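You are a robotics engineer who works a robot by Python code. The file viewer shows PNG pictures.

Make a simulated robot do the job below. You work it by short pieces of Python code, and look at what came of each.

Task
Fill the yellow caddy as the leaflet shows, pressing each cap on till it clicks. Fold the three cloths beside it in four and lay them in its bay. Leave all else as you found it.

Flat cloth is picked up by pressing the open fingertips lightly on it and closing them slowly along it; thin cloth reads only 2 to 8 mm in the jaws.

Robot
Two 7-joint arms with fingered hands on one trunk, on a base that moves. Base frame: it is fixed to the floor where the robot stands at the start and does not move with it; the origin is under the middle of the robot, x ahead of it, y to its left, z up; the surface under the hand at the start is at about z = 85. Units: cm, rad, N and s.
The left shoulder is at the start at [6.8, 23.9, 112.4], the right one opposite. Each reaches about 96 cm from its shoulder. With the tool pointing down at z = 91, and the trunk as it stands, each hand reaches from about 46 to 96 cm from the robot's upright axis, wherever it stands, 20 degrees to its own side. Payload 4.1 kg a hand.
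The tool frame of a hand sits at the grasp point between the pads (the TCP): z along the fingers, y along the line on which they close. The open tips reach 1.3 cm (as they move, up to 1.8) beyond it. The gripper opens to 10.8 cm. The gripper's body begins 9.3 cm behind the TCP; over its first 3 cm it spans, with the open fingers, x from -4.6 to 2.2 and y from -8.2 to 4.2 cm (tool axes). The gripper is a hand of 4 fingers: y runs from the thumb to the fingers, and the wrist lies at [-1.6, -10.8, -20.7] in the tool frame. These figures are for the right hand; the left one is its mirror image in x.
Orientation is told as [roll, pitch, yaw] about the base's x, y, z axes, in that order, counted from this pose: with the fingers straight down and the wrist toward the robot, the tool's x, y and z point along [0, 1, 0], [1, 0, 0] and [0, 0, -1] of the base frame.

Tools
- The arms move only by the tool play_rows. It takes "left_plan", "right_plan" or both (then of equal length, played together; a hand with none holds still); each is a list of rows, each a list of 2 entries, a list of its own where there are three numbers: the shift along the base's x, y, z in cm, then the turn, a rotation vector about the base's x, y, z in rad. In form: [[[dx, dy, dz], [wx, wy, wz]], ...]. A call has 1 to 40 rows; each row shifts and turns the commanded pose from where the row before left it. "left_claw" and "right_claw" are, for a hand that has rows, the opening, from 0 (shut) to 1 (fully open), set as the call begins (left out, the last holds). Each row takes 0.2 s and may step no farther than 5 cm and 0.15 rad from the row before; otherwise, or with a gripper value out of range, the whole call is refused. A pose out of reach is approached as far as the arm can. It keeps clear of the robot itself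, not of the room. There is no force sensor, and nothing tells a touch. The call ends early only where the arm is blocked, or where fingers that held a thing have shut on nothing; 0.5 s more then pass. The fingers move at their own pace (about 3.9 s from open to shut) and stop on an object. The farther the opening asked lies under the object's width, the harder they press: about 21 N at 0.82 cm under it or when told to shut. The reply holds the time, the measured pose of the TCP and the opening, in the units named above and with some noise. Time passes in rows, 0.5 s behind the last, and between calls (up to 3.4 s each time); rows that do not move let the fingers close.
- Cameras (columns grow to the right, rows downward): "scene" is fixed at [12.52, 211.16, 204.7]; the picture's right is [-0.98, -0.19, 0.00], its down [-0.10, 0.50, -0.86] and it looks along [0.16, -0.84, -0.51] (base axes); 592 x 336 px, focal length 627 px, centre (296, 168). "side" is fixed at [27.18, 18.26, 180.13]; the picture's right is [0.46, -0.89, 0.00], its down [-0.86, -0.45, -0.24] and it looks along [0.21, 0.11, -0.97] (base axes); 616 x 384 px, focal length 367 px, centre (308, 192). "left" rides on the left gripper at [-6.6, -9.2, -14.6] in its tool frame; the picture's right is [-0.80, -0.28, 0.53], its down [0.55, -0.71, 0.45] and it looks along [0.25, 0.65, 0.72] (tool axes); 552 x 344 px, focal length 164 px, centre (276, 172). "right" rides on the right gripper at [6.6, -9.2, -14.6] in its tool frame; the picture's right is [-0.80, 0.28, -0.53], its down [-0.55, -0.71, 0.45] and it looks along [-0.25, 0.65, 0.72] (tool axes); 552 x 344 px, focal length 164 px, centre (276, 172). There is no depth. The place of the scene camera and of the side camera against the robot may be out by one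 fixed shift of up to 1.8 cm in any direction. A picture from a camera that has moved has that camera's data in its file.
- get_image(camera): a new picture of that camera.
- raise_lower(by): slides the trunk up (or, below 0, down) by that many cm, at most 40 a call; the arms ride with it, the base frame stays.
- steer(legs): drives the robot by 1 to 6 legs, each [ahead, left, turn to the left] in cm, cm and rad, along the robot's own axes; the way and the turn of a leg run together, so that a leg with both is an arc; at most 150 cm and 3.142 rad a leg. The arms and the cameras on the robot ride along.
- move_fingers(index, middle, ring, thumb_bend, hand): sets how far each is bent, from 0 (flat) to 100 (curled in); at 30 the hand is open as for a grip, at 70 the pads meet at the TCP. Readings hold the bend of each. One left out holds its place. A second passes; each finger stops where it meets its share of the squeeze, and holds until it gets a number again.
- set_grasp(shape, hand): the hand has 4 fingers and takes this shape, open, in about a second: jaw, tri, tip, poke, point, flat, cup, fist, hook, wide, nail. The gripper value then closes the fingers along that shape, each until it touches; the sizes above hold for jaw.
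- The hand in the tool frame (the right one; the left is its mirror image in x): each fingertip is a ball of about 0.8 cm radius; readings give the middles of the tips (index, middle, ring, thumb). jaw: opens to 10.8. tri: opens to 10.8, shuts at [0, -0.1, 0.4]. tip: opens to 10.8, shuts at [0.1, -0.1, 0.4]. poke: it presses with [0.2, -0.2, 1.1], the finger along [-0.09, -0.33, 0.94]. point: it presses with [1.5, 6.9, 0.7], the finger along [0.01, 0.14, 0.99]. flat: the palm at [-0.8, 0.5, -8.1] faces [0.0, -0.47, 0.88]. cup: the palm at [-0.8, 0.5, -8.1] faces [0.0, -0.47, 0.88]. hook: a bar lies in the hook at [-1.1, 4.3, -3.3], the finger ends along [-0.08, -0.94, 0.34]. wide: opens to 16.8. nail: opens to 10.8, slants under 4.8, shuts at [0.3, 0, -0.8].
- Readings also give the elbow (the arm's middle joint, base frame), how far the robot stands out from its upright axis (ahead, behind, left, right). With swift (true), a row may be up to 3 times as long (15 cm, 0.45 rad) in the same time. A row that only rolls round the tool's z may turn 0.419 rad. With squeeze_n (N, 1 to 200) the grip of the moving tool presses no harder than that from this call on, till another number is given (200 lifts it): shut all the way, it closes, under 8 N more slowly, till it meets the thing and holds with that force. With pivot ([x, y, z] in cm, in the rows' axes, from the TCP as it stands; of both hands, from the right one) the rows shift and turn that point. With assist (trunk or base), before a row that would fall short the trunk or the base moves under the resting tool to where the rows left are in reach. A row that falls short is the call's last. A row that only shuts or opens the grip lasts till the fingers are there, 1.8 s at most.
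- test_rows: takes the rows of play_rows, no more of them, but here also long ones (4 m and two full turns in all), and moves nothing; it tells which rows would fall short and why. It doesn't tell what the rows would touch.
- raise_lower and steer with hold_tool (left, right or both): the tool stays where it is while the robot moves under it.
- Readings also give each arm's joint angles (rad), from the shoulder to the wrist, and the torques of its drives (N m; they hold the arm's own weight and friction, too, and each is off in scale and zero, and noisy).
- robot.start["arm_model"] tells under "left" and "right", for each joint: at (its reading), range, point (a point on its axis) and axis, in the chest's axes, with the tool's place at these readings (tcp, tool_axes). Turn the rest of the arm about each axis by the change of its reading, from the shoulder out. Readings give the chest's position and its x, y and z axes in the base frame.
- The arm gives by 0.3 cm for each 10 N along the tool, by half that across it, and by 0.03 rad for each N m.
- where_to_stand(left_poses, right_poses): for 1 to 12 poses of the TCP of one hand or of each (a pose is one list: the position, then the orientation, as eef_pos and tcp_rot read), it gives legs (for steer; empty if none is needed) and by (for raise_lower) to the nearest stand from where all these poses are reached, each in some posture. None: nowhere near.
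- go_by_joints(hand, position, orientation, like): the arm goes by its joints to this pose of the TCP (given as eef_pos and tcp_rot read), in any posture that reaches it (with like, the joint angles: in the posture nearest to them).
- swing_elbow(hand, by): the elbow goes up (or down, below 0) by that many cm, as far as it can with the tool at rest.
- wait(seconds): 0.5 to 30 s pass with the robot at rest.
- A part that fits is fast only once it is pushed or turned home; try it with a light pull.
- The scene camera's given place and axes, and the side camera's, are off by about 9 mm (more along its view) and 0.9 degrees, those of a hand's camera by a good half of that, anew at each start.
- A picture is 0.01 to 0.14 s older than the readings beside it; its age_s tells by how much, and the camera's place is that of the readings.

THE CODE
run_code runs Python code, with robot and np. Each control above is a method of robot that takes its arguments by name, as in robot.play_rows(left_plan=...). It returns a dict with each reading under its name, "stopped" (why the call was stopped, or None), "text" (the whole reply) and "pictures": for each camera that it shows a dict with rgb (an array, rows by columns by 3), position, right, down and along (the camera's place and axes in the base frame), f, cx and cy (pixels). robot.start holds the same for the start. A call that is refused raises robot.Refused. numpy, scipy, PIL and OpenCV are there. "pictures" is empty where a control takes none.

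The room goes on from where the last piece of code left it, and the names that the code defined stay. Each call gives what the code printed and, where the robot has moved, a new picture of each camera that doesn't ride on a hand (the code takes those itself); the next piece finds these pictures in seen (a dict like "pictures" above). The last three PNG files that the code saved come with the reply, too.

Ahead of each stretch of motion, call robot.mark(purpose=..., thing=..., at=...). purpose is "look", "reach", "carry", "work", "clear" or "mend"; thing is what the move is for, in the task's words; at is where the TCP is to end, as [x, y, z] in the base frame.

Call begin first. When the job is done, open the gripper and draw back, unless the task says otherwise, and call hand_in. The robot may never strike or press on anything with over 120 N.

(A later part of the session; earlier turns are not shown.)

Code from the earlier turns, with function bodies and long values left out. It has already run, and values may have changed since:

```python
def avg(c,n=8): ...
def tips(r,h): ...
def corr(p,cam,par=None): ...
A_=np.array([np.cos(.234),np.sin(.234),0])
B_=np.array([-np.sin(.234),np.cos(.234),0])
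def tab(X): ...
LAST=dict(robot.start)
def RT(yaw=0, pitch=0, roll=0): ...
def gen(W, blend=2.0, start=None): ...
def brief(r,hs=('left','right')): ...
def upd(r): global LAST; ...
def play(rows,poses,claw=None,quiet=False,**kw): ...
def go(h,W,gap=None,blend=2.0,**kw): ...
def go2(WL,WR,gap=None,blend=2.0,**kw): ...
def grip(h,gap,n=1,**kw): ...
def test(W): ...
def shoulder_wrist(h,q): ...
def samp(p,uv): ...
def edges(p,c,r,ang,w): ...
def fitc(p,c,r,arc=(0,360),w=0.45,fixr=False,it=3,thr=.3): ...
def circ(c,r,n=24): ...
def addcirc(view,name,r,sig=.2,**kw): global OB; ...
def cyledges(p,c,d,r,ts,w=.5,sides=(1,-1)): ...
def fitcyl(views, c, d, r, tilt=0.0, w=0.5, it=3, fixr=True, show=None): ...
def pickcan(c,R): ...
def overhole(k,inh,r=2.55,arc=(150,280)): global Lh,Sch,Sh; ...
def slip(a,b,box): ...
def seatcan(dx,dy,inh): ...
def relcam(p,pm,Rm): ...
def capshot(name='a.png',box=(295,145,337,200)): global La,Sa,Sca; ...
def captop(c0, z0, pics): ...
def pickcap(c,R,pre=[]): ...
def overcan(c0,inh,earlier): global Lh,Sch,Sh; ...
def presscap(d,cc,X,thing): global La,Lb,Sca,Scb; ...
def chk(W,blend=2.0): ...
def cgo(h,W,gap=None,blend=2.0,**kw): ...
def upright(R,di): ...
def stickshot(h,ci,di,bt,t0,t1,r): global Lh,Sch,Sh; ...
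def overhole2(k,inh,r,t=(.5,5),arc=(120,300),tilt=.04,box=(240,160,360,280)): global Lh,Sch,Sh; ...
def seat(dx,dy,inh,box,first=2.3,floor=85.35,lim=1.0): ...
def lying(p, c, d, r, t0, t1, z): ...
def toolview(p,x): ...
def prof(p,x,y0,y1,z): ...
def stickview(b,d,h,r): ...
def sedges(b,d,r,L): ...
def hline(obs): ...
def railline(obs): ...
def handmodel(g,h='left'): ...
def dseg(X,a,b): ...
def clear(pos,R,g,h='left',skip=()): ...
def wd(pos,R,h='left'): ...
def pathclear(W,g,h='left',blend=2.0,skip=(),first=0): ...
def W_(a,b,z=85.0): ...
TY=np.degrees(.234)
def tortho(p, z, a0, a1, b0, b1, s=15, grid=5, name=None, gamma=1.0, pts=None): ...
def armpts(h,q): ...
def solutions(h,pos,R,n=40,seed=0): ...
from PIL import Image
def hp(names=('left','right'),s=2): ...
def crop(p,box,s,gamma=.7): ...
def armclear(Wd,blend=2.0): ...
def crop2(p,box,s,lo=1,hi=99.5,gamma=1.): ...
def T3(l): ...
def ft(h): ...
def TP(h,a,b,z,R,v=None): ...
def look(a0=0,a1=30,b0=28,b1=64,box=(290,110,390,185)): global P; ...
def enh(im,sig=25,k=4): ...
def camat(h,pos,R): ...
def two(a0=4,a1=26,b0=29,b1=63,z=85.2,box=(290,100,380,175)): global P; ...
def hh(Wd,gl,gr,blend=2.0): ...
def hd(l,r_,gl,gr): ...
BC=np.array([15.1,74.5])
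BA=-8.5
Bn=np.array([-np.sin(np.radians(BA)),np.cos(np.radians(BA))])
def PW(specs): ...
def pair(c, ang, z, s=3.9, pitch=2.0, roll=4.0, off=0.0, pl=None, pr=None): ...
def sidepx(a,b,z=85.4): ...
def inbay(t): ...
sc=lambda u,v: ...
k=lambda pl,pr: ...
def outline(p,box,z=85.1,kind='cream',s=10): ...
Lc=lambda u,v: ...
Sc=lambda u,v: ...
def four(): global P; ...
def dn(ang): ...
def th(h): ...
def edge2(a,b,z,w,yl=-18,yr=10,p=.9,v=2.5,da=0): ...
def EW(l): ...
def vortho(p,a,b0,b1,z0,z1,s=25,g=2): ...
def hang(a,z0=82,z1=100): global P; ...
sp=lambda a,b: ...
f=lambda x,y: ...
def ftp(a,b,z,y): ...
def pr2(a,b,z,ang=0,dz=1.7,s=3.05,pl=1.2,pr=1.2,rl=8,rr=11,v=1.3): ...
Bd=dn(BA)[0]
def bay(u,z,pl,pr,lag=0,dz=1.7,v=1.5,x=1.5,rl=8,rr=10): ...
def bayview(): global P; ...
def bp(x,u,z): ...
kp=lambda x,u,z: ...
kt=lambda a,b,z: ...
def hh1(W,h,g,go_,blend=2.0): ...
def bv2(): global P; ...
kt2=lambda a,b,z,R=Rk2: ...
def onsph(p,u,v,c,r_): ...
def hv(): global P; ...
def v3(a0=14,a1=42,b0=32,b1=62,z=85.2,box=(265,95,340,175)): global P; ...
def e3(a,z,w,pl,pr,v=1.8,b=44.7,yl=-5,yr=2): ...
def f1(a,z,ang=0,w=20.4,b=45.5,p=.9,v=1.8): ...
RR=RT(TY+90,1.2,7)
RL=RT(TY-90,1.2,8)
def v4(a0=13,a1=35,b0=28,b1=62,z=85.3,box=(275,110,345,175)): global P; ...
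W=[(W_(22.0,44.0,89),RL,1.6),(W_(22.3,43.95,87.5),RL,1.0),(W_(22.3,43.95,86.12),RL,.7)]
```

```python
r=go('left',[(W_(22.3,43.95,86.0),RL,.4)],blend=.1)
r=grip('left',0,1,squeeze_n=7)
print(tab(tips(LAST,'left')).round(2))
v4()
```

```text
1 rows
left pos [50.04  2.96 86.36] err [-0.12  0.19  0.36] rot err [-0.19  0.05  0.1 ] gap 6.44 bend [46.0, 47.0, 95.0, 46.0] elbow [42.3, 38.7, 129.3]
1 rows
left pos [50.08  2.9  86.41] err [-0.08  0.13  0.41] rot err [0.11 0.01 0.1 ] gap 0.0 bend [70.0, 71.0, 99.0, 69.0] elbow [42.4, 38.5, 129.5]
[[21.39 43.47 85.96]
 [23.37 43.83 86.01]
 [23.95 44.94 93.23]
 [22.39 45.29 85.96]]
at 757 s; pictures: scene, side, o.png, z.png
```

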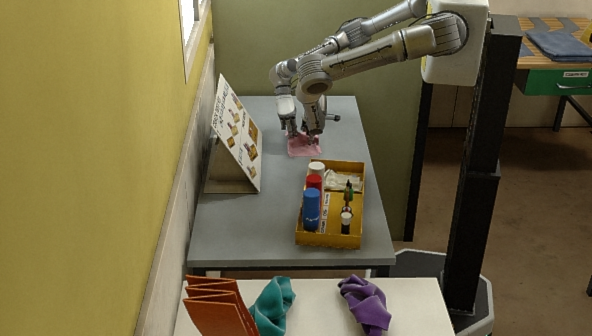

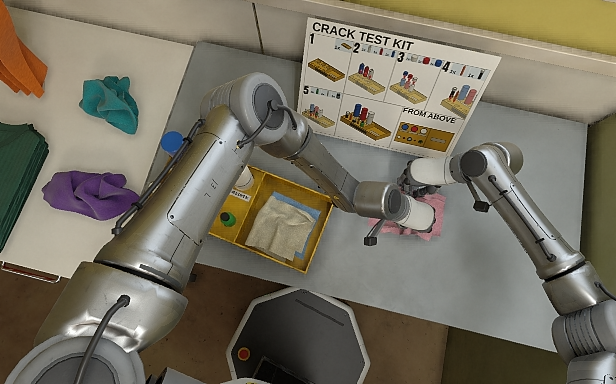

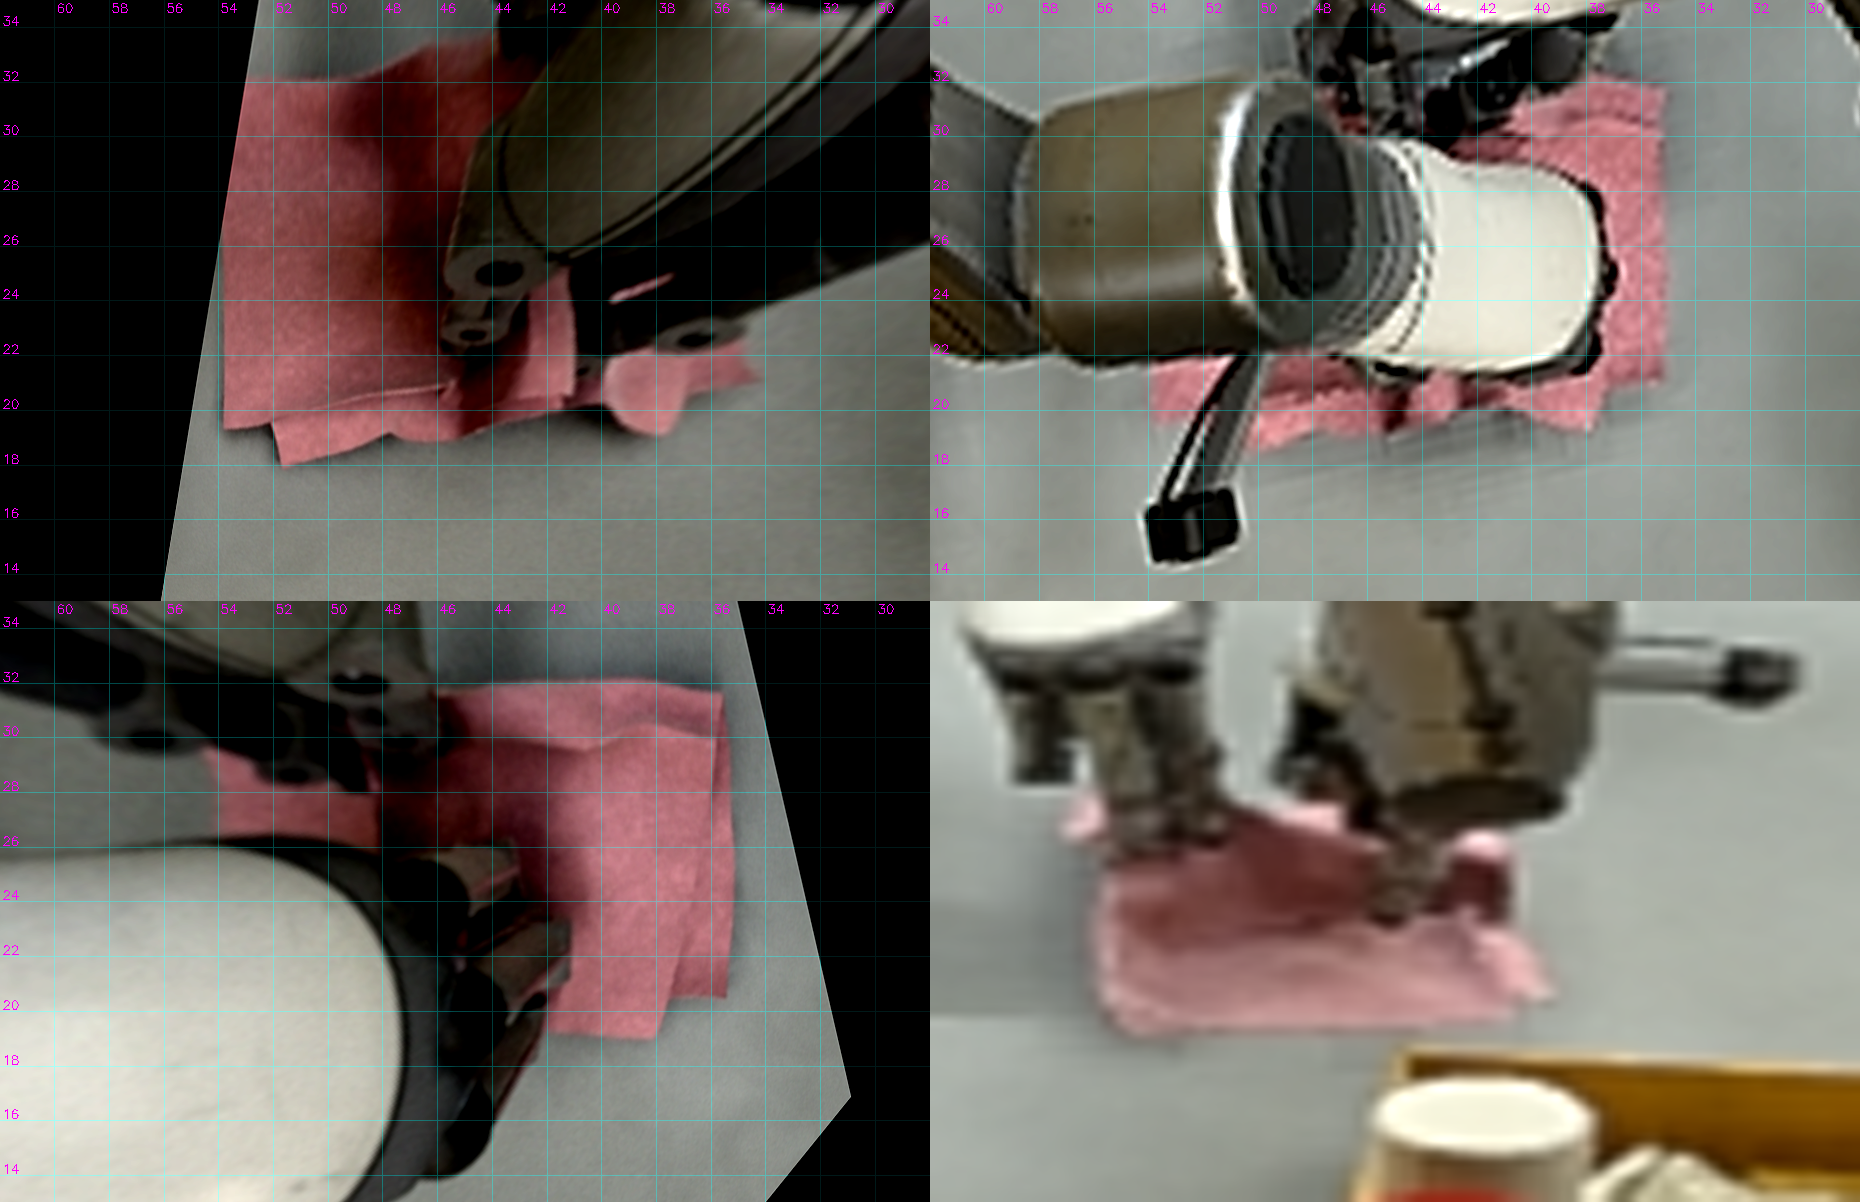

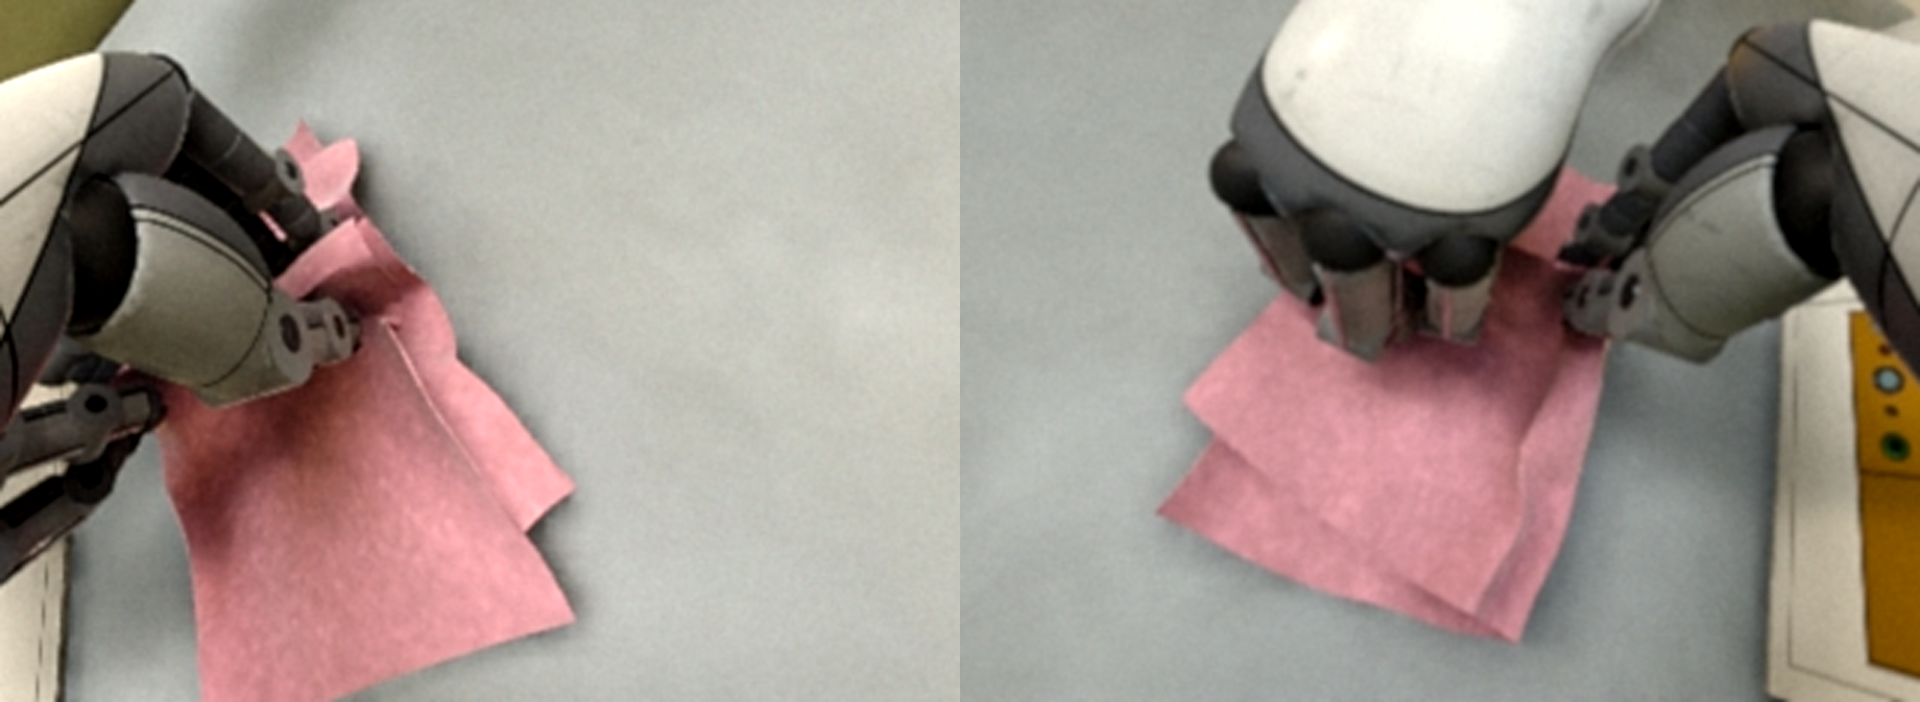

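```python
WL,WR_=EW([pr2(25.65,44.9,90.2,2,1.6,3.4,rr=9,v=1.0),pr2(25.6,45.2,94,0,1.3,3.45,rr=9,v=1.3),pr2(25.5,47,97.3,-3,1.2,3.45,rr=9,v=1.3)])
Wd={'left':WL,'right':WR_}
assert chk(Wd,blend=1);hh(Wd,0,0,blend=1);armclear(Wd,blend=1)
robot.mark(purpose='work',thing='pink cloth',at=WR_[-1][0].tolist())
r=go2(WL,WR_,blend=1)
P={n:corr(avg(n,8),n) for n in('left','right','scene','side')}
Image.fromarray(np.hstack([crop2(P['left'],(200,130,430,344),4,1,99.5),crop2(P['right'],(130,130,360,344),4,1,99.5)])).save('z.png')
Image.fromarray(crop2(P['scene'],(275,100,335,165),14,1,99.5)).save('o.png')
```

```text
left 12 rows; wrist distance 50.9..58.4 max step 1.20 0.016
right 12 rows; wrist distance 63.7..67.5 max step 1.11 0.016
in reach
hand to hand (2.1, 0)
left arm clearance (np.float64(10.5), 'rimlevel', 0) ik err 0.00 end q [ 1.47  0.56 -2.19  1.79 -0.15 -0.28  1.55] elbow [ 26.  83. 140.]
right arm clearance (np.float64(13.1), 'partition', 12) ik err 0.00 end q [ 0.96  0.54 -1.07  1.47  1.68 -1.15 -0.81] elbow [  4.  18. 125.]
12 rows
left pos [49.19  5.59 97.39] err [-0.07  0.22  0.09] rot err [ 0.24  0.26 -0.11] gap 0.0 bend [70.0, 71.0, 100.0, 69.0] elbow [44.3, 41.4, 140.7]
right pos [55.97  7.55 98.47] err [ 0.1  -0.05 -0.03] rot err [0.12 0.02 0.32] gap 0.0 bend [70.0, 71.0, 100.0, 70.0] elbow [38.3, -26.5, 124.8]
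at 760 s; pictures: scene, side, z.png, o.png
```

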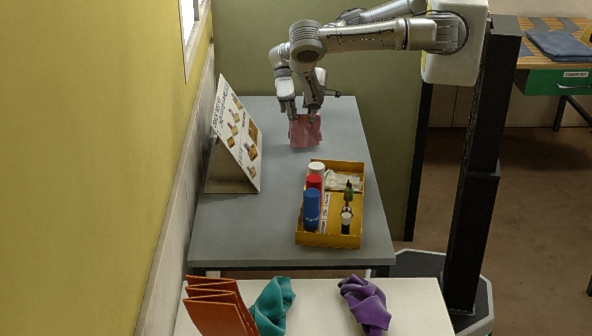

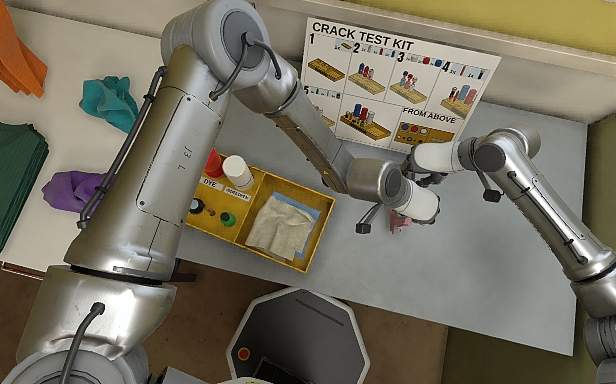

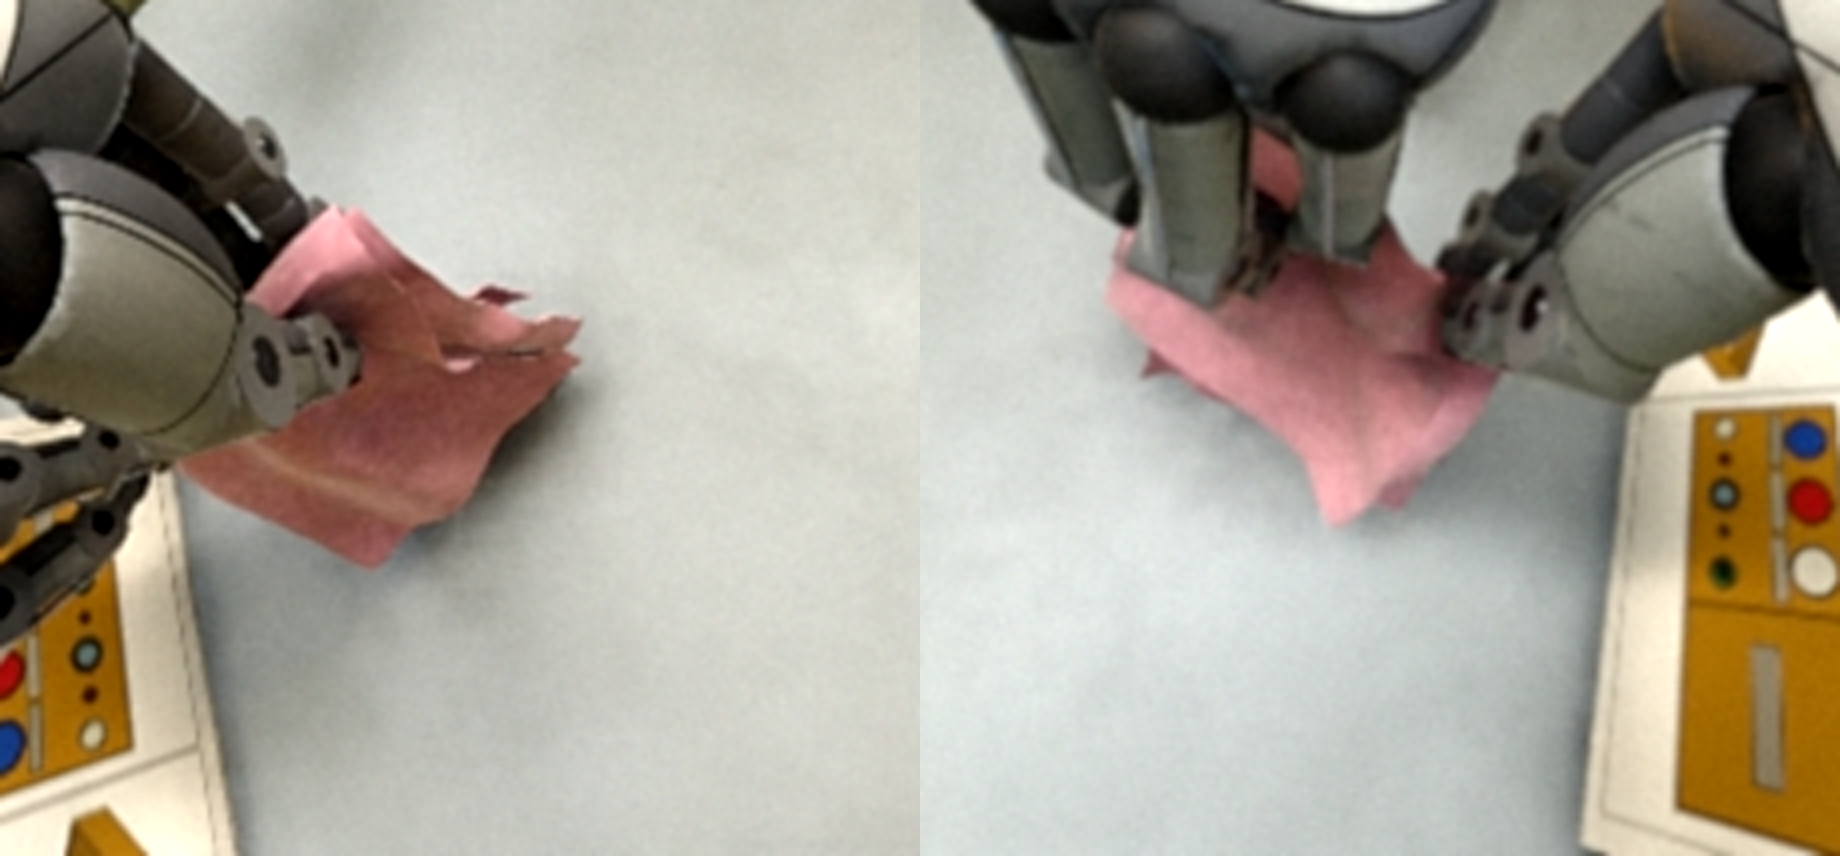

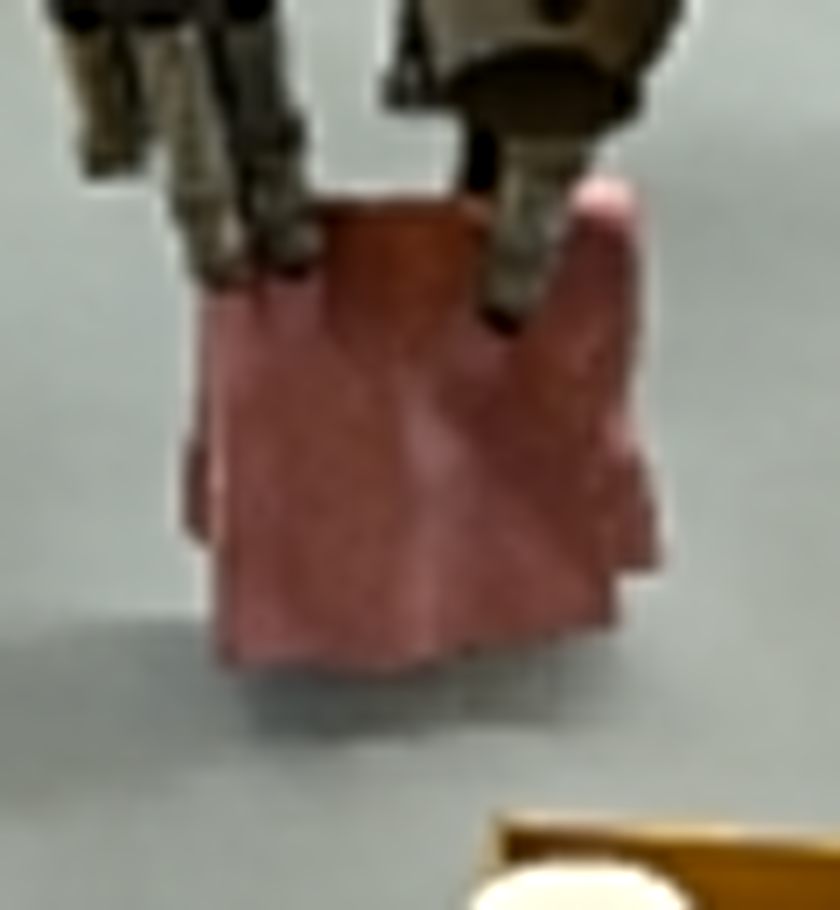

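```python
hang(25.5)
def bay(u,z,pl,pr,lag=0,dz=1.2,v=1.5,x=1.5,rl=9,rr=9,s=3.45):
    c=np.array(BC)+x*Bd+u*Bn;l,r_=pr2(c[0],c[1],z-dz,BA,dz,s,pl,pr,rl,rr,v)
    return (l[0]-lag*(Bn[0]*A_+Bn[1]*B_),l[1],v),r_
seq=[pr2(25.5,49.5,97.4,-4,dz=1.2,s=3.45,rr=9),bay(-15,98.8,4,-4),bay(-9.4,98.3,6,-6,.3,1.2),bay(-3,94,6,-4,1.1,.8),bay(1.8,92.2,4,4,1.5,.3),bay(4.1,90,2,10,1.6,0)]
WL,WR_=EW(seq);Wd={'left':WL,'right':WR_}
print(chk(Wd));hh(Wd,0,0);pathclear(WL,0,'left');pathclear(WR_,0,'right');armclear(Wd)
for l,r in seq: print(tab(l[0]).round(1),tab(r[0]).round(1),np.round(inbay(tab(l[0])),1),np.round(inbay(tab(r[0])),1))
```

```text
left 29 rows; wrist distance 37.7..50.8 max step 1.47 0.015
right 29 rows; wrist distance 53.8..65.1 max step 1.47 0.047
in reach
True
hand to hand (2.7, 0)
least clearance ((np.float64(3.62), 'rim'), 21)
least clearance ((np.float64(2.38), 'rim'), 29)
left arm clearance (np.float64(5.2), 'hDev', 29) ik err 0.00 end q [ 0.75  1.25 -1.83  1.94 -0.87  0.    1.36] elbow [ 10. 113. 133.]
right arm clearance (np.float64(12.0), 'rimlevel', 29) ik err 0.00 end q [ 0.82  0.03 -1.29  1.35  1.22 -0.76 -0.4 ] elbow [  4.  37. 115.]
[22.  49.2 97.4] [29.  49.8 98.6] [ 10.6 -24.   97.4] [ 17.4 -22.4  98.6]
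[10.9 59.5 97.6] [17.9 59.4 98.8] [ -2.  -15.5  97.6] [  5.  -14.5  98.8]
[11.7 64.7 97.1] [18.7 65.  98.3] [ -2.  -10.2  97.1] [ 4.9 -8.9 98.3]
[12.5 70.2 93.2] [19.6 71.3 94. ] [-2.  -4.6 93.2] [ 5.  -2.5 94. ]
[13.1 74.6 91.9] [20.3 76.  92.2] [-1.9 -0.2 91.9] [ 4.9  2.3 92.2]
[13.5 76.8 90. ] [20.7 78.3 90. ] [-2.  2. 90.] [ 5.   4.6 90. ]
at 760 s; pictures: scene, side, o.png, z.png, s.png
```

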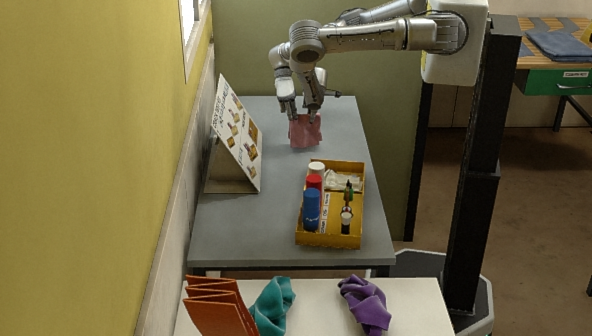

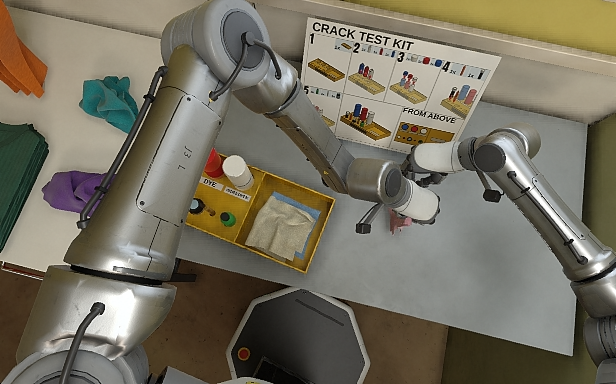

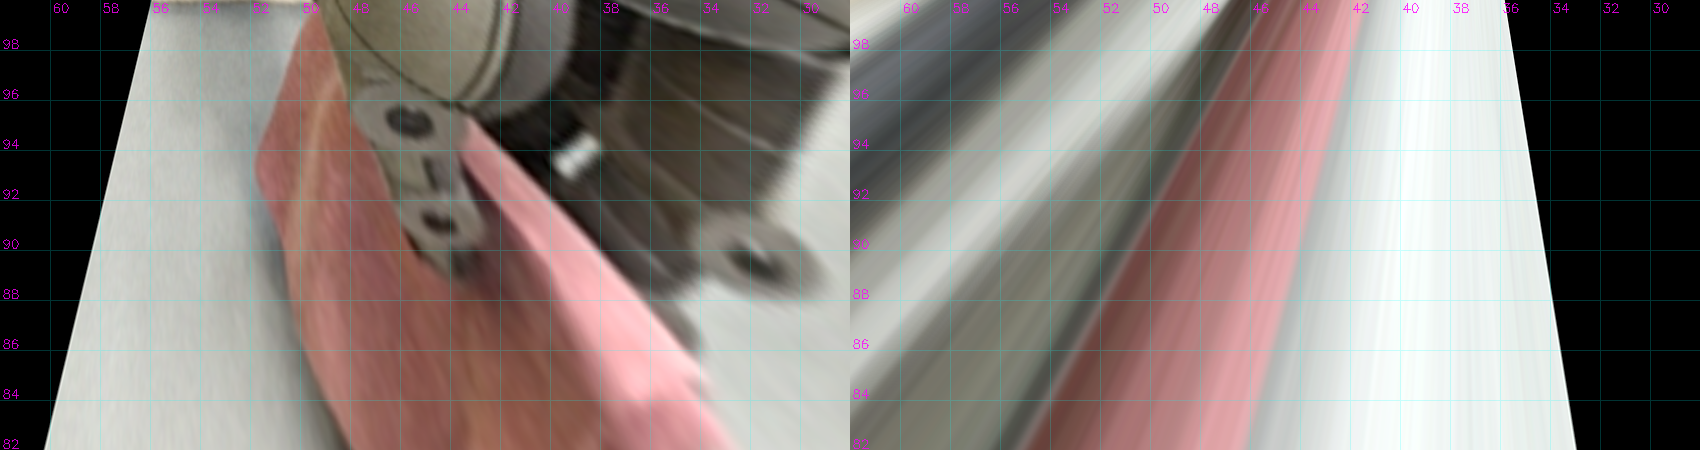

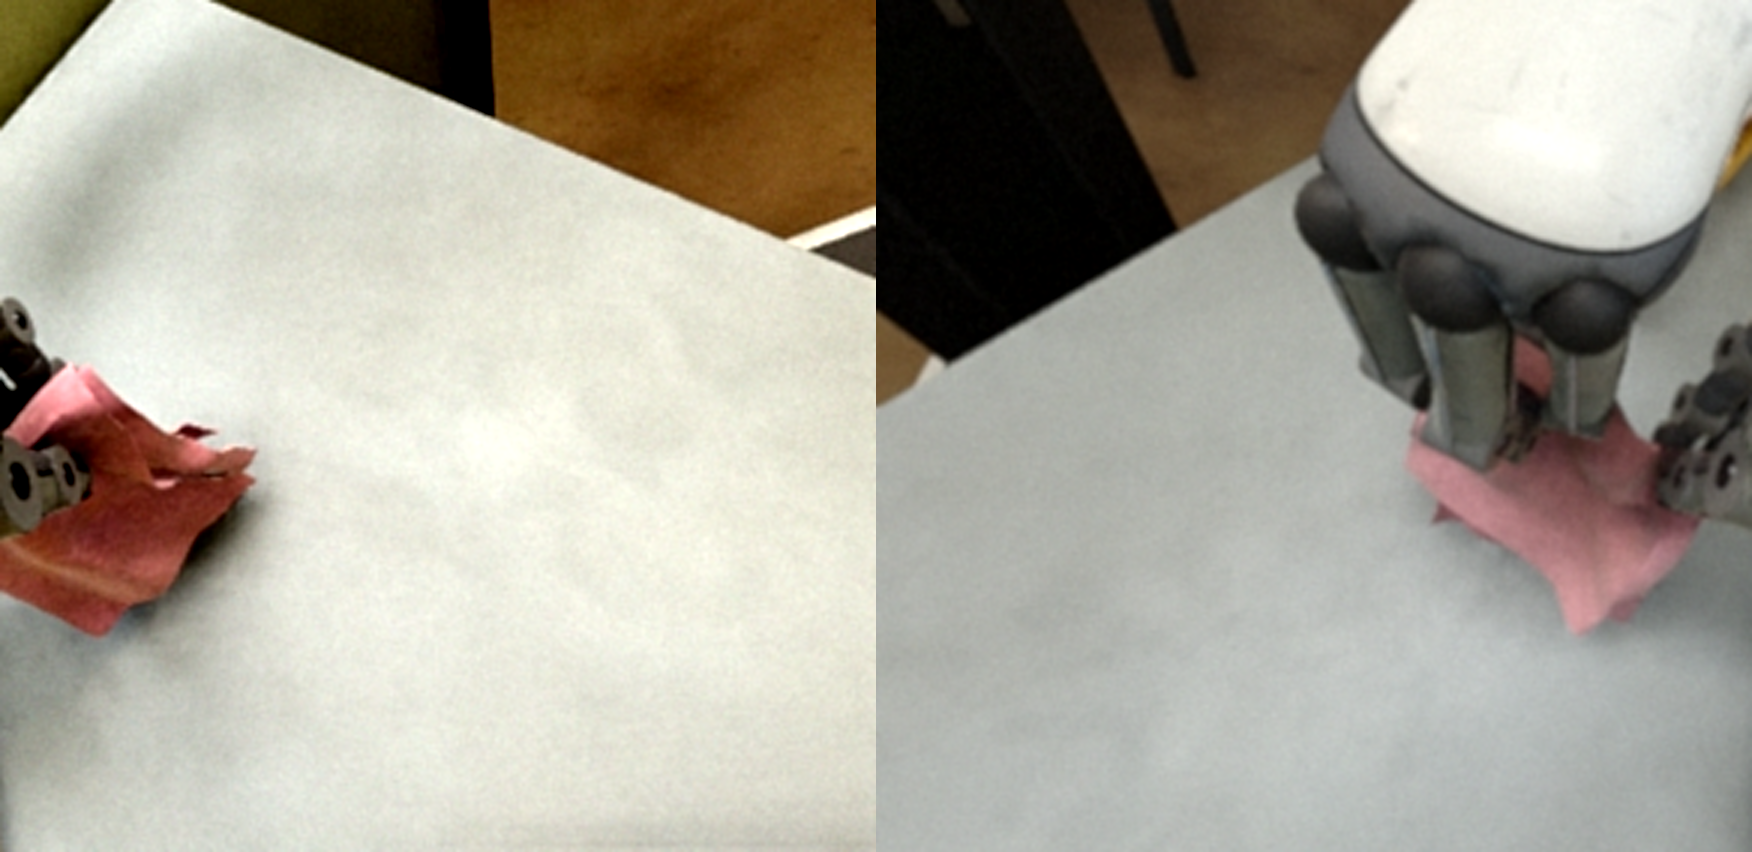

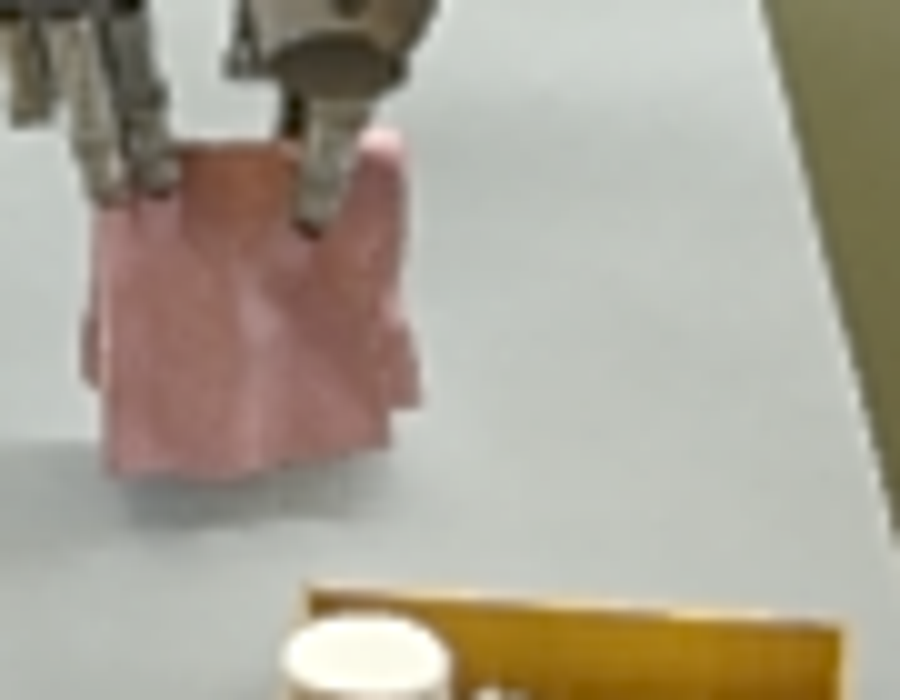

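```python
robot.mark(purpose='carry',thing='pink cloth',at=[float(x) for x in (seq[-1][0][0]+seq[-1][1][0])/2])
WL,WR_=EW(seq[:4]);assert chk({'left':WL,'right':WR_})
r=go2(WL,WR_)
print(LAST['stopped'],tab(np.array(LAST['left_eef_pos'])),tab(np.array(LAST['right_eef_pos'])))
bayview()
```

```text
left 23 rows; wrist distance 37.7..50.8 max step 1.50 0.009
right 23 rows; wrist distance 53.7..63.6 max step 1.50 0.012
in reach
23 rows
left pos [34.46 26.22 93.27] err [-0.06  0.15  0.07] rot err [0.1  0.01 0.01] gap 0.0 bend [70.0, 71.0, 100.0, 69.0] elbow [27.7, 64.3, 134.1]
right pos [41.29 28.66 93.98] err [ 0.07 -0.09 -0.02] rot err [-0.02  0.11 -0.09] gap 0.0 bend [70.0, 71.0, 100.0, 70.0] elbow [36.8, -13.2, 118.8]
None [12.46 70.4  93.27] [19.67 71.19 93.98]
at 767 s; pictures: scene, side, o.png, z.png
```

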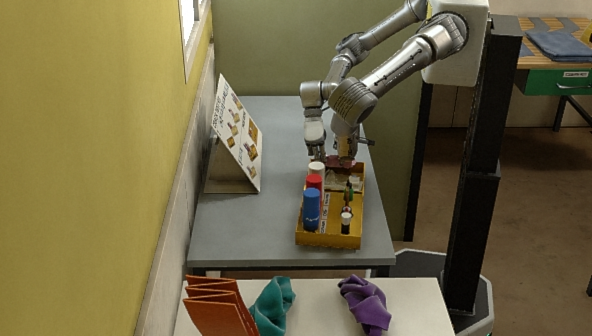

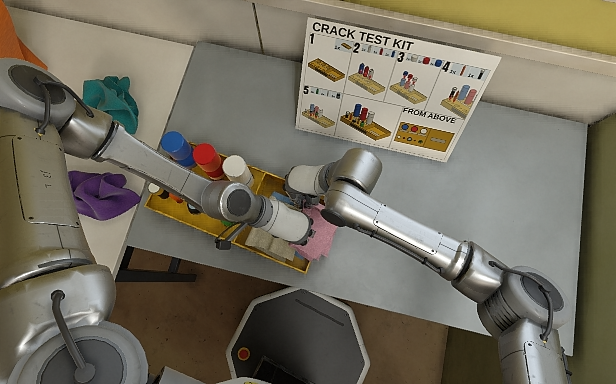

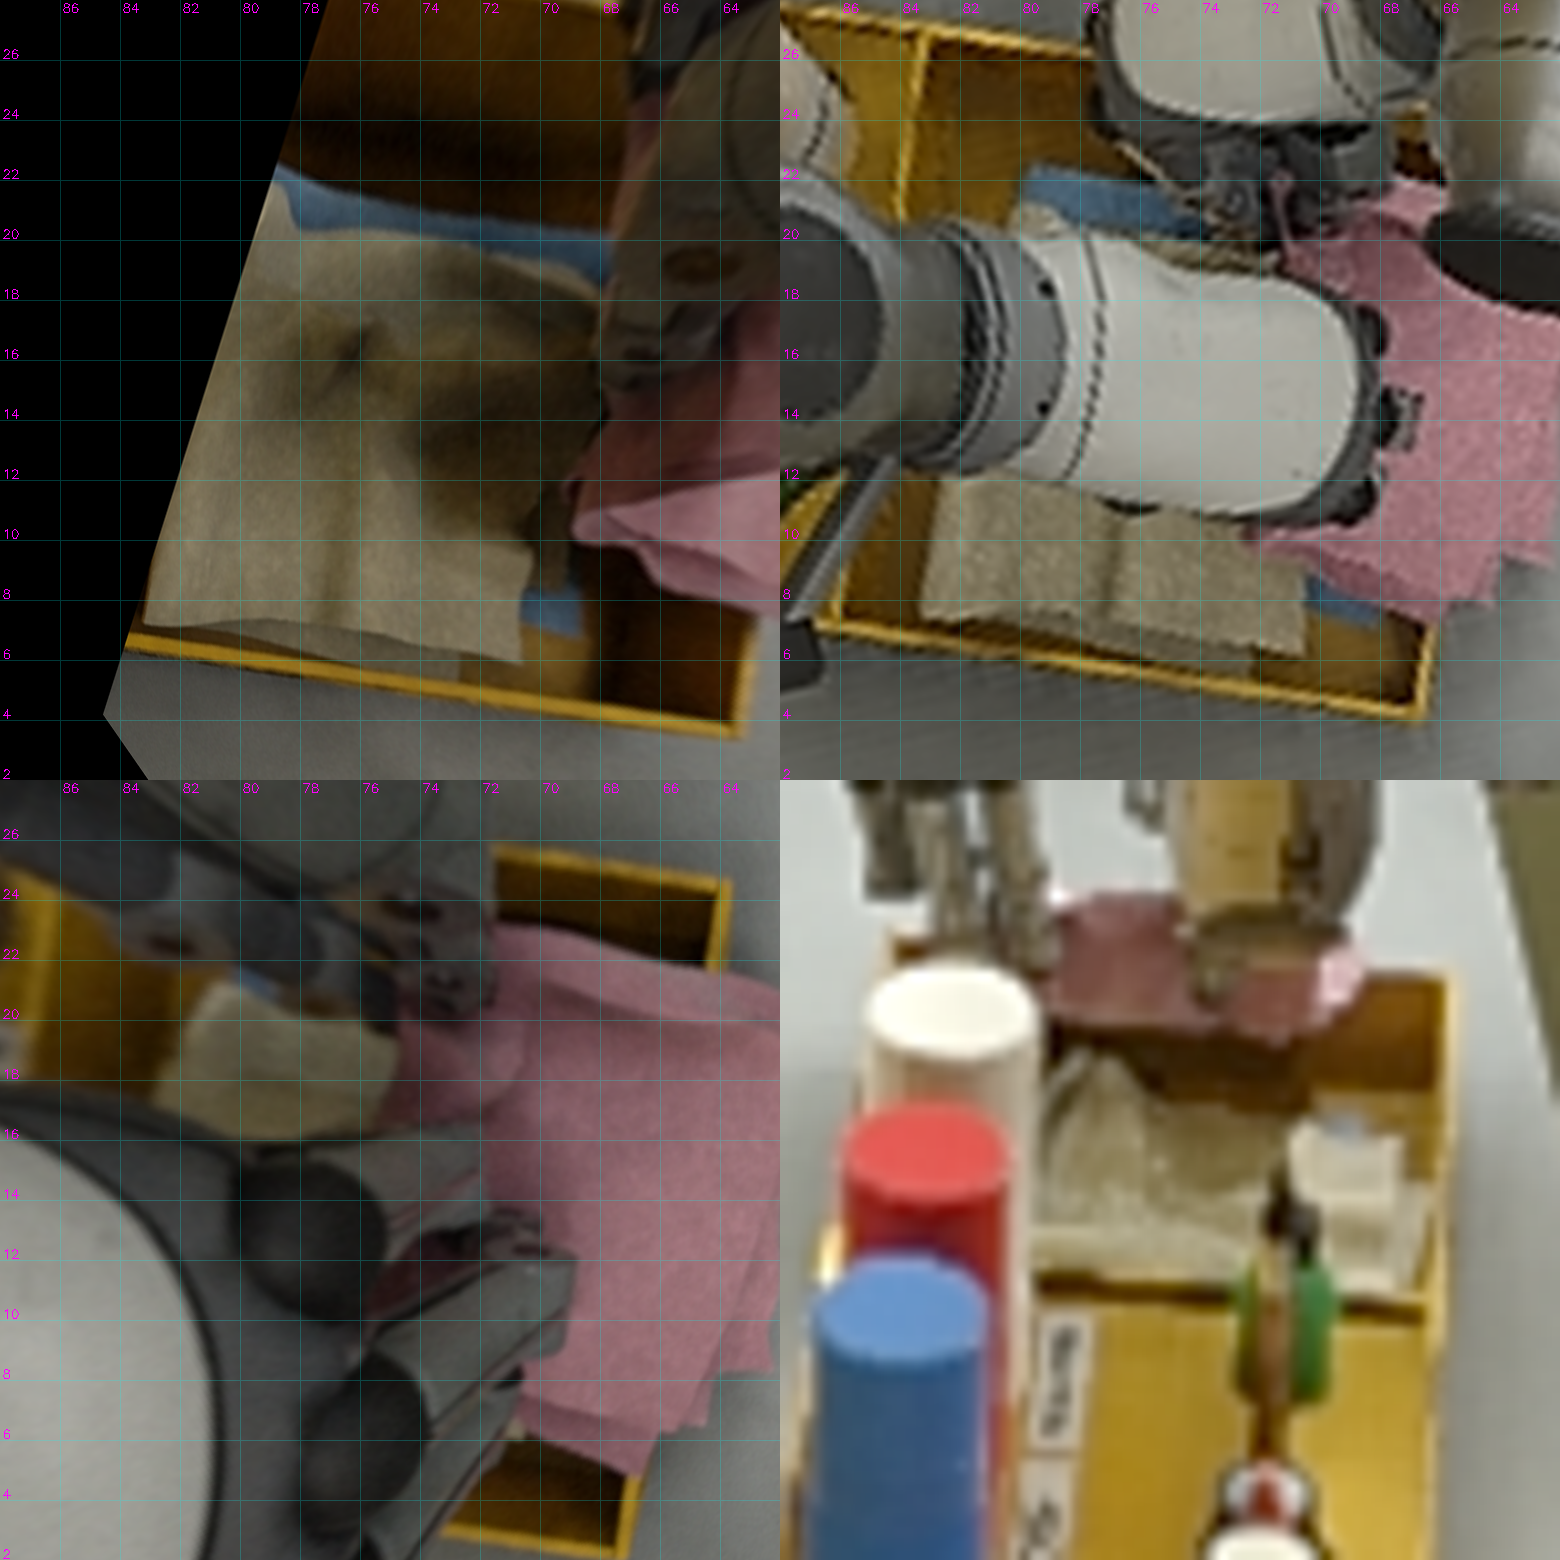

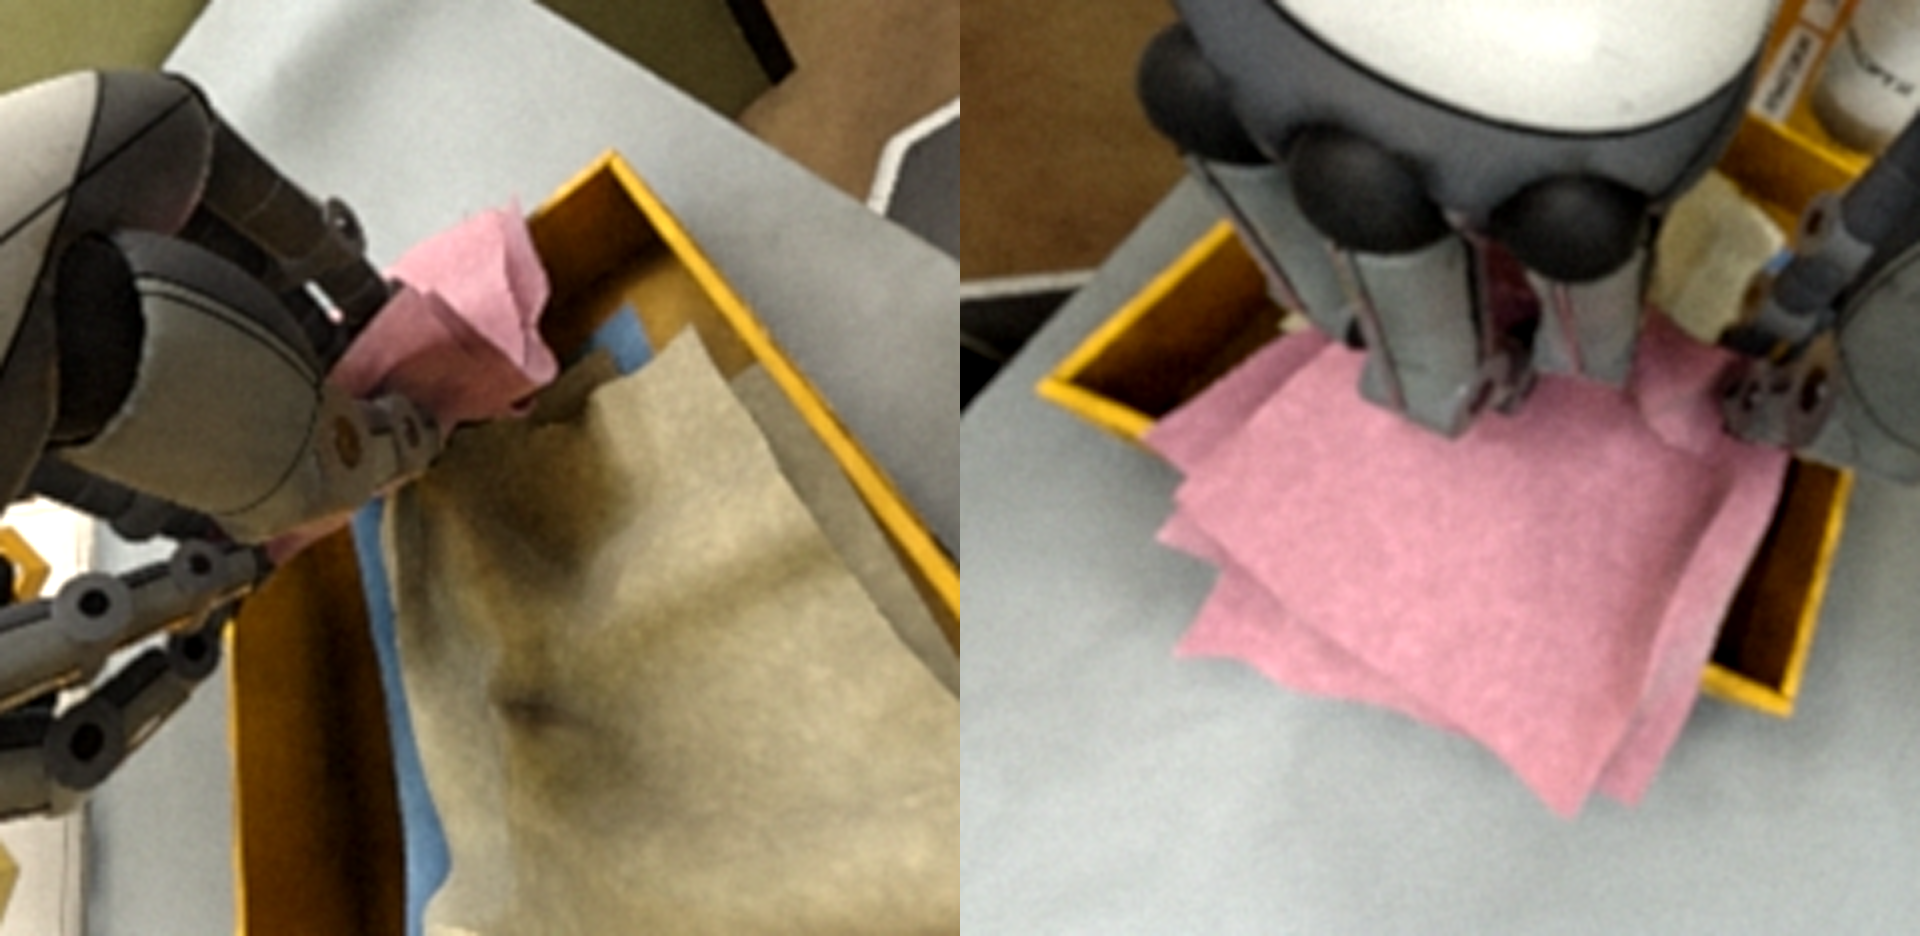

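```python
WL,WR_=EW(seq[4:]);assert chk({'left':WL,'right':WR_})
r=go2(WL,WR_)
print(LAST['stopped'],tab(np.array(LAST['left_eef_pos'])),tab(np.array(LAST['right_eef_pos'])))
bayview()
```

```text
left 8 rows; wrist distance 40.7..43.1 max step 1.25 0.014
right 8 rows; wrist distance 60.6..65.1 max step 1.38 0.045
in reach
8 rows
left pos [33.9  32.86 90.14] err [-0.06  0.21  0.14] rot err [-0.19  0.16 -0.11] gap 0.0 bend [70.0, 71.0, 100.0, 69.0] elbow [22.6, 67.1, 133.2]
right pos [40.69 35.72 89.93] err [ 0.08 -0.11 -0.07] rot err [-0.08 -0.12  0.3 ] gap 0.0 bend [70.0, 71.0, 100.0, 70.0] elbow [33.6, -9.2, 115.5]
None [13.46 76.99 90.14] [20.73 78.2  89.93]
at 769 s; pictures: scene, side, o.png, z.png
```

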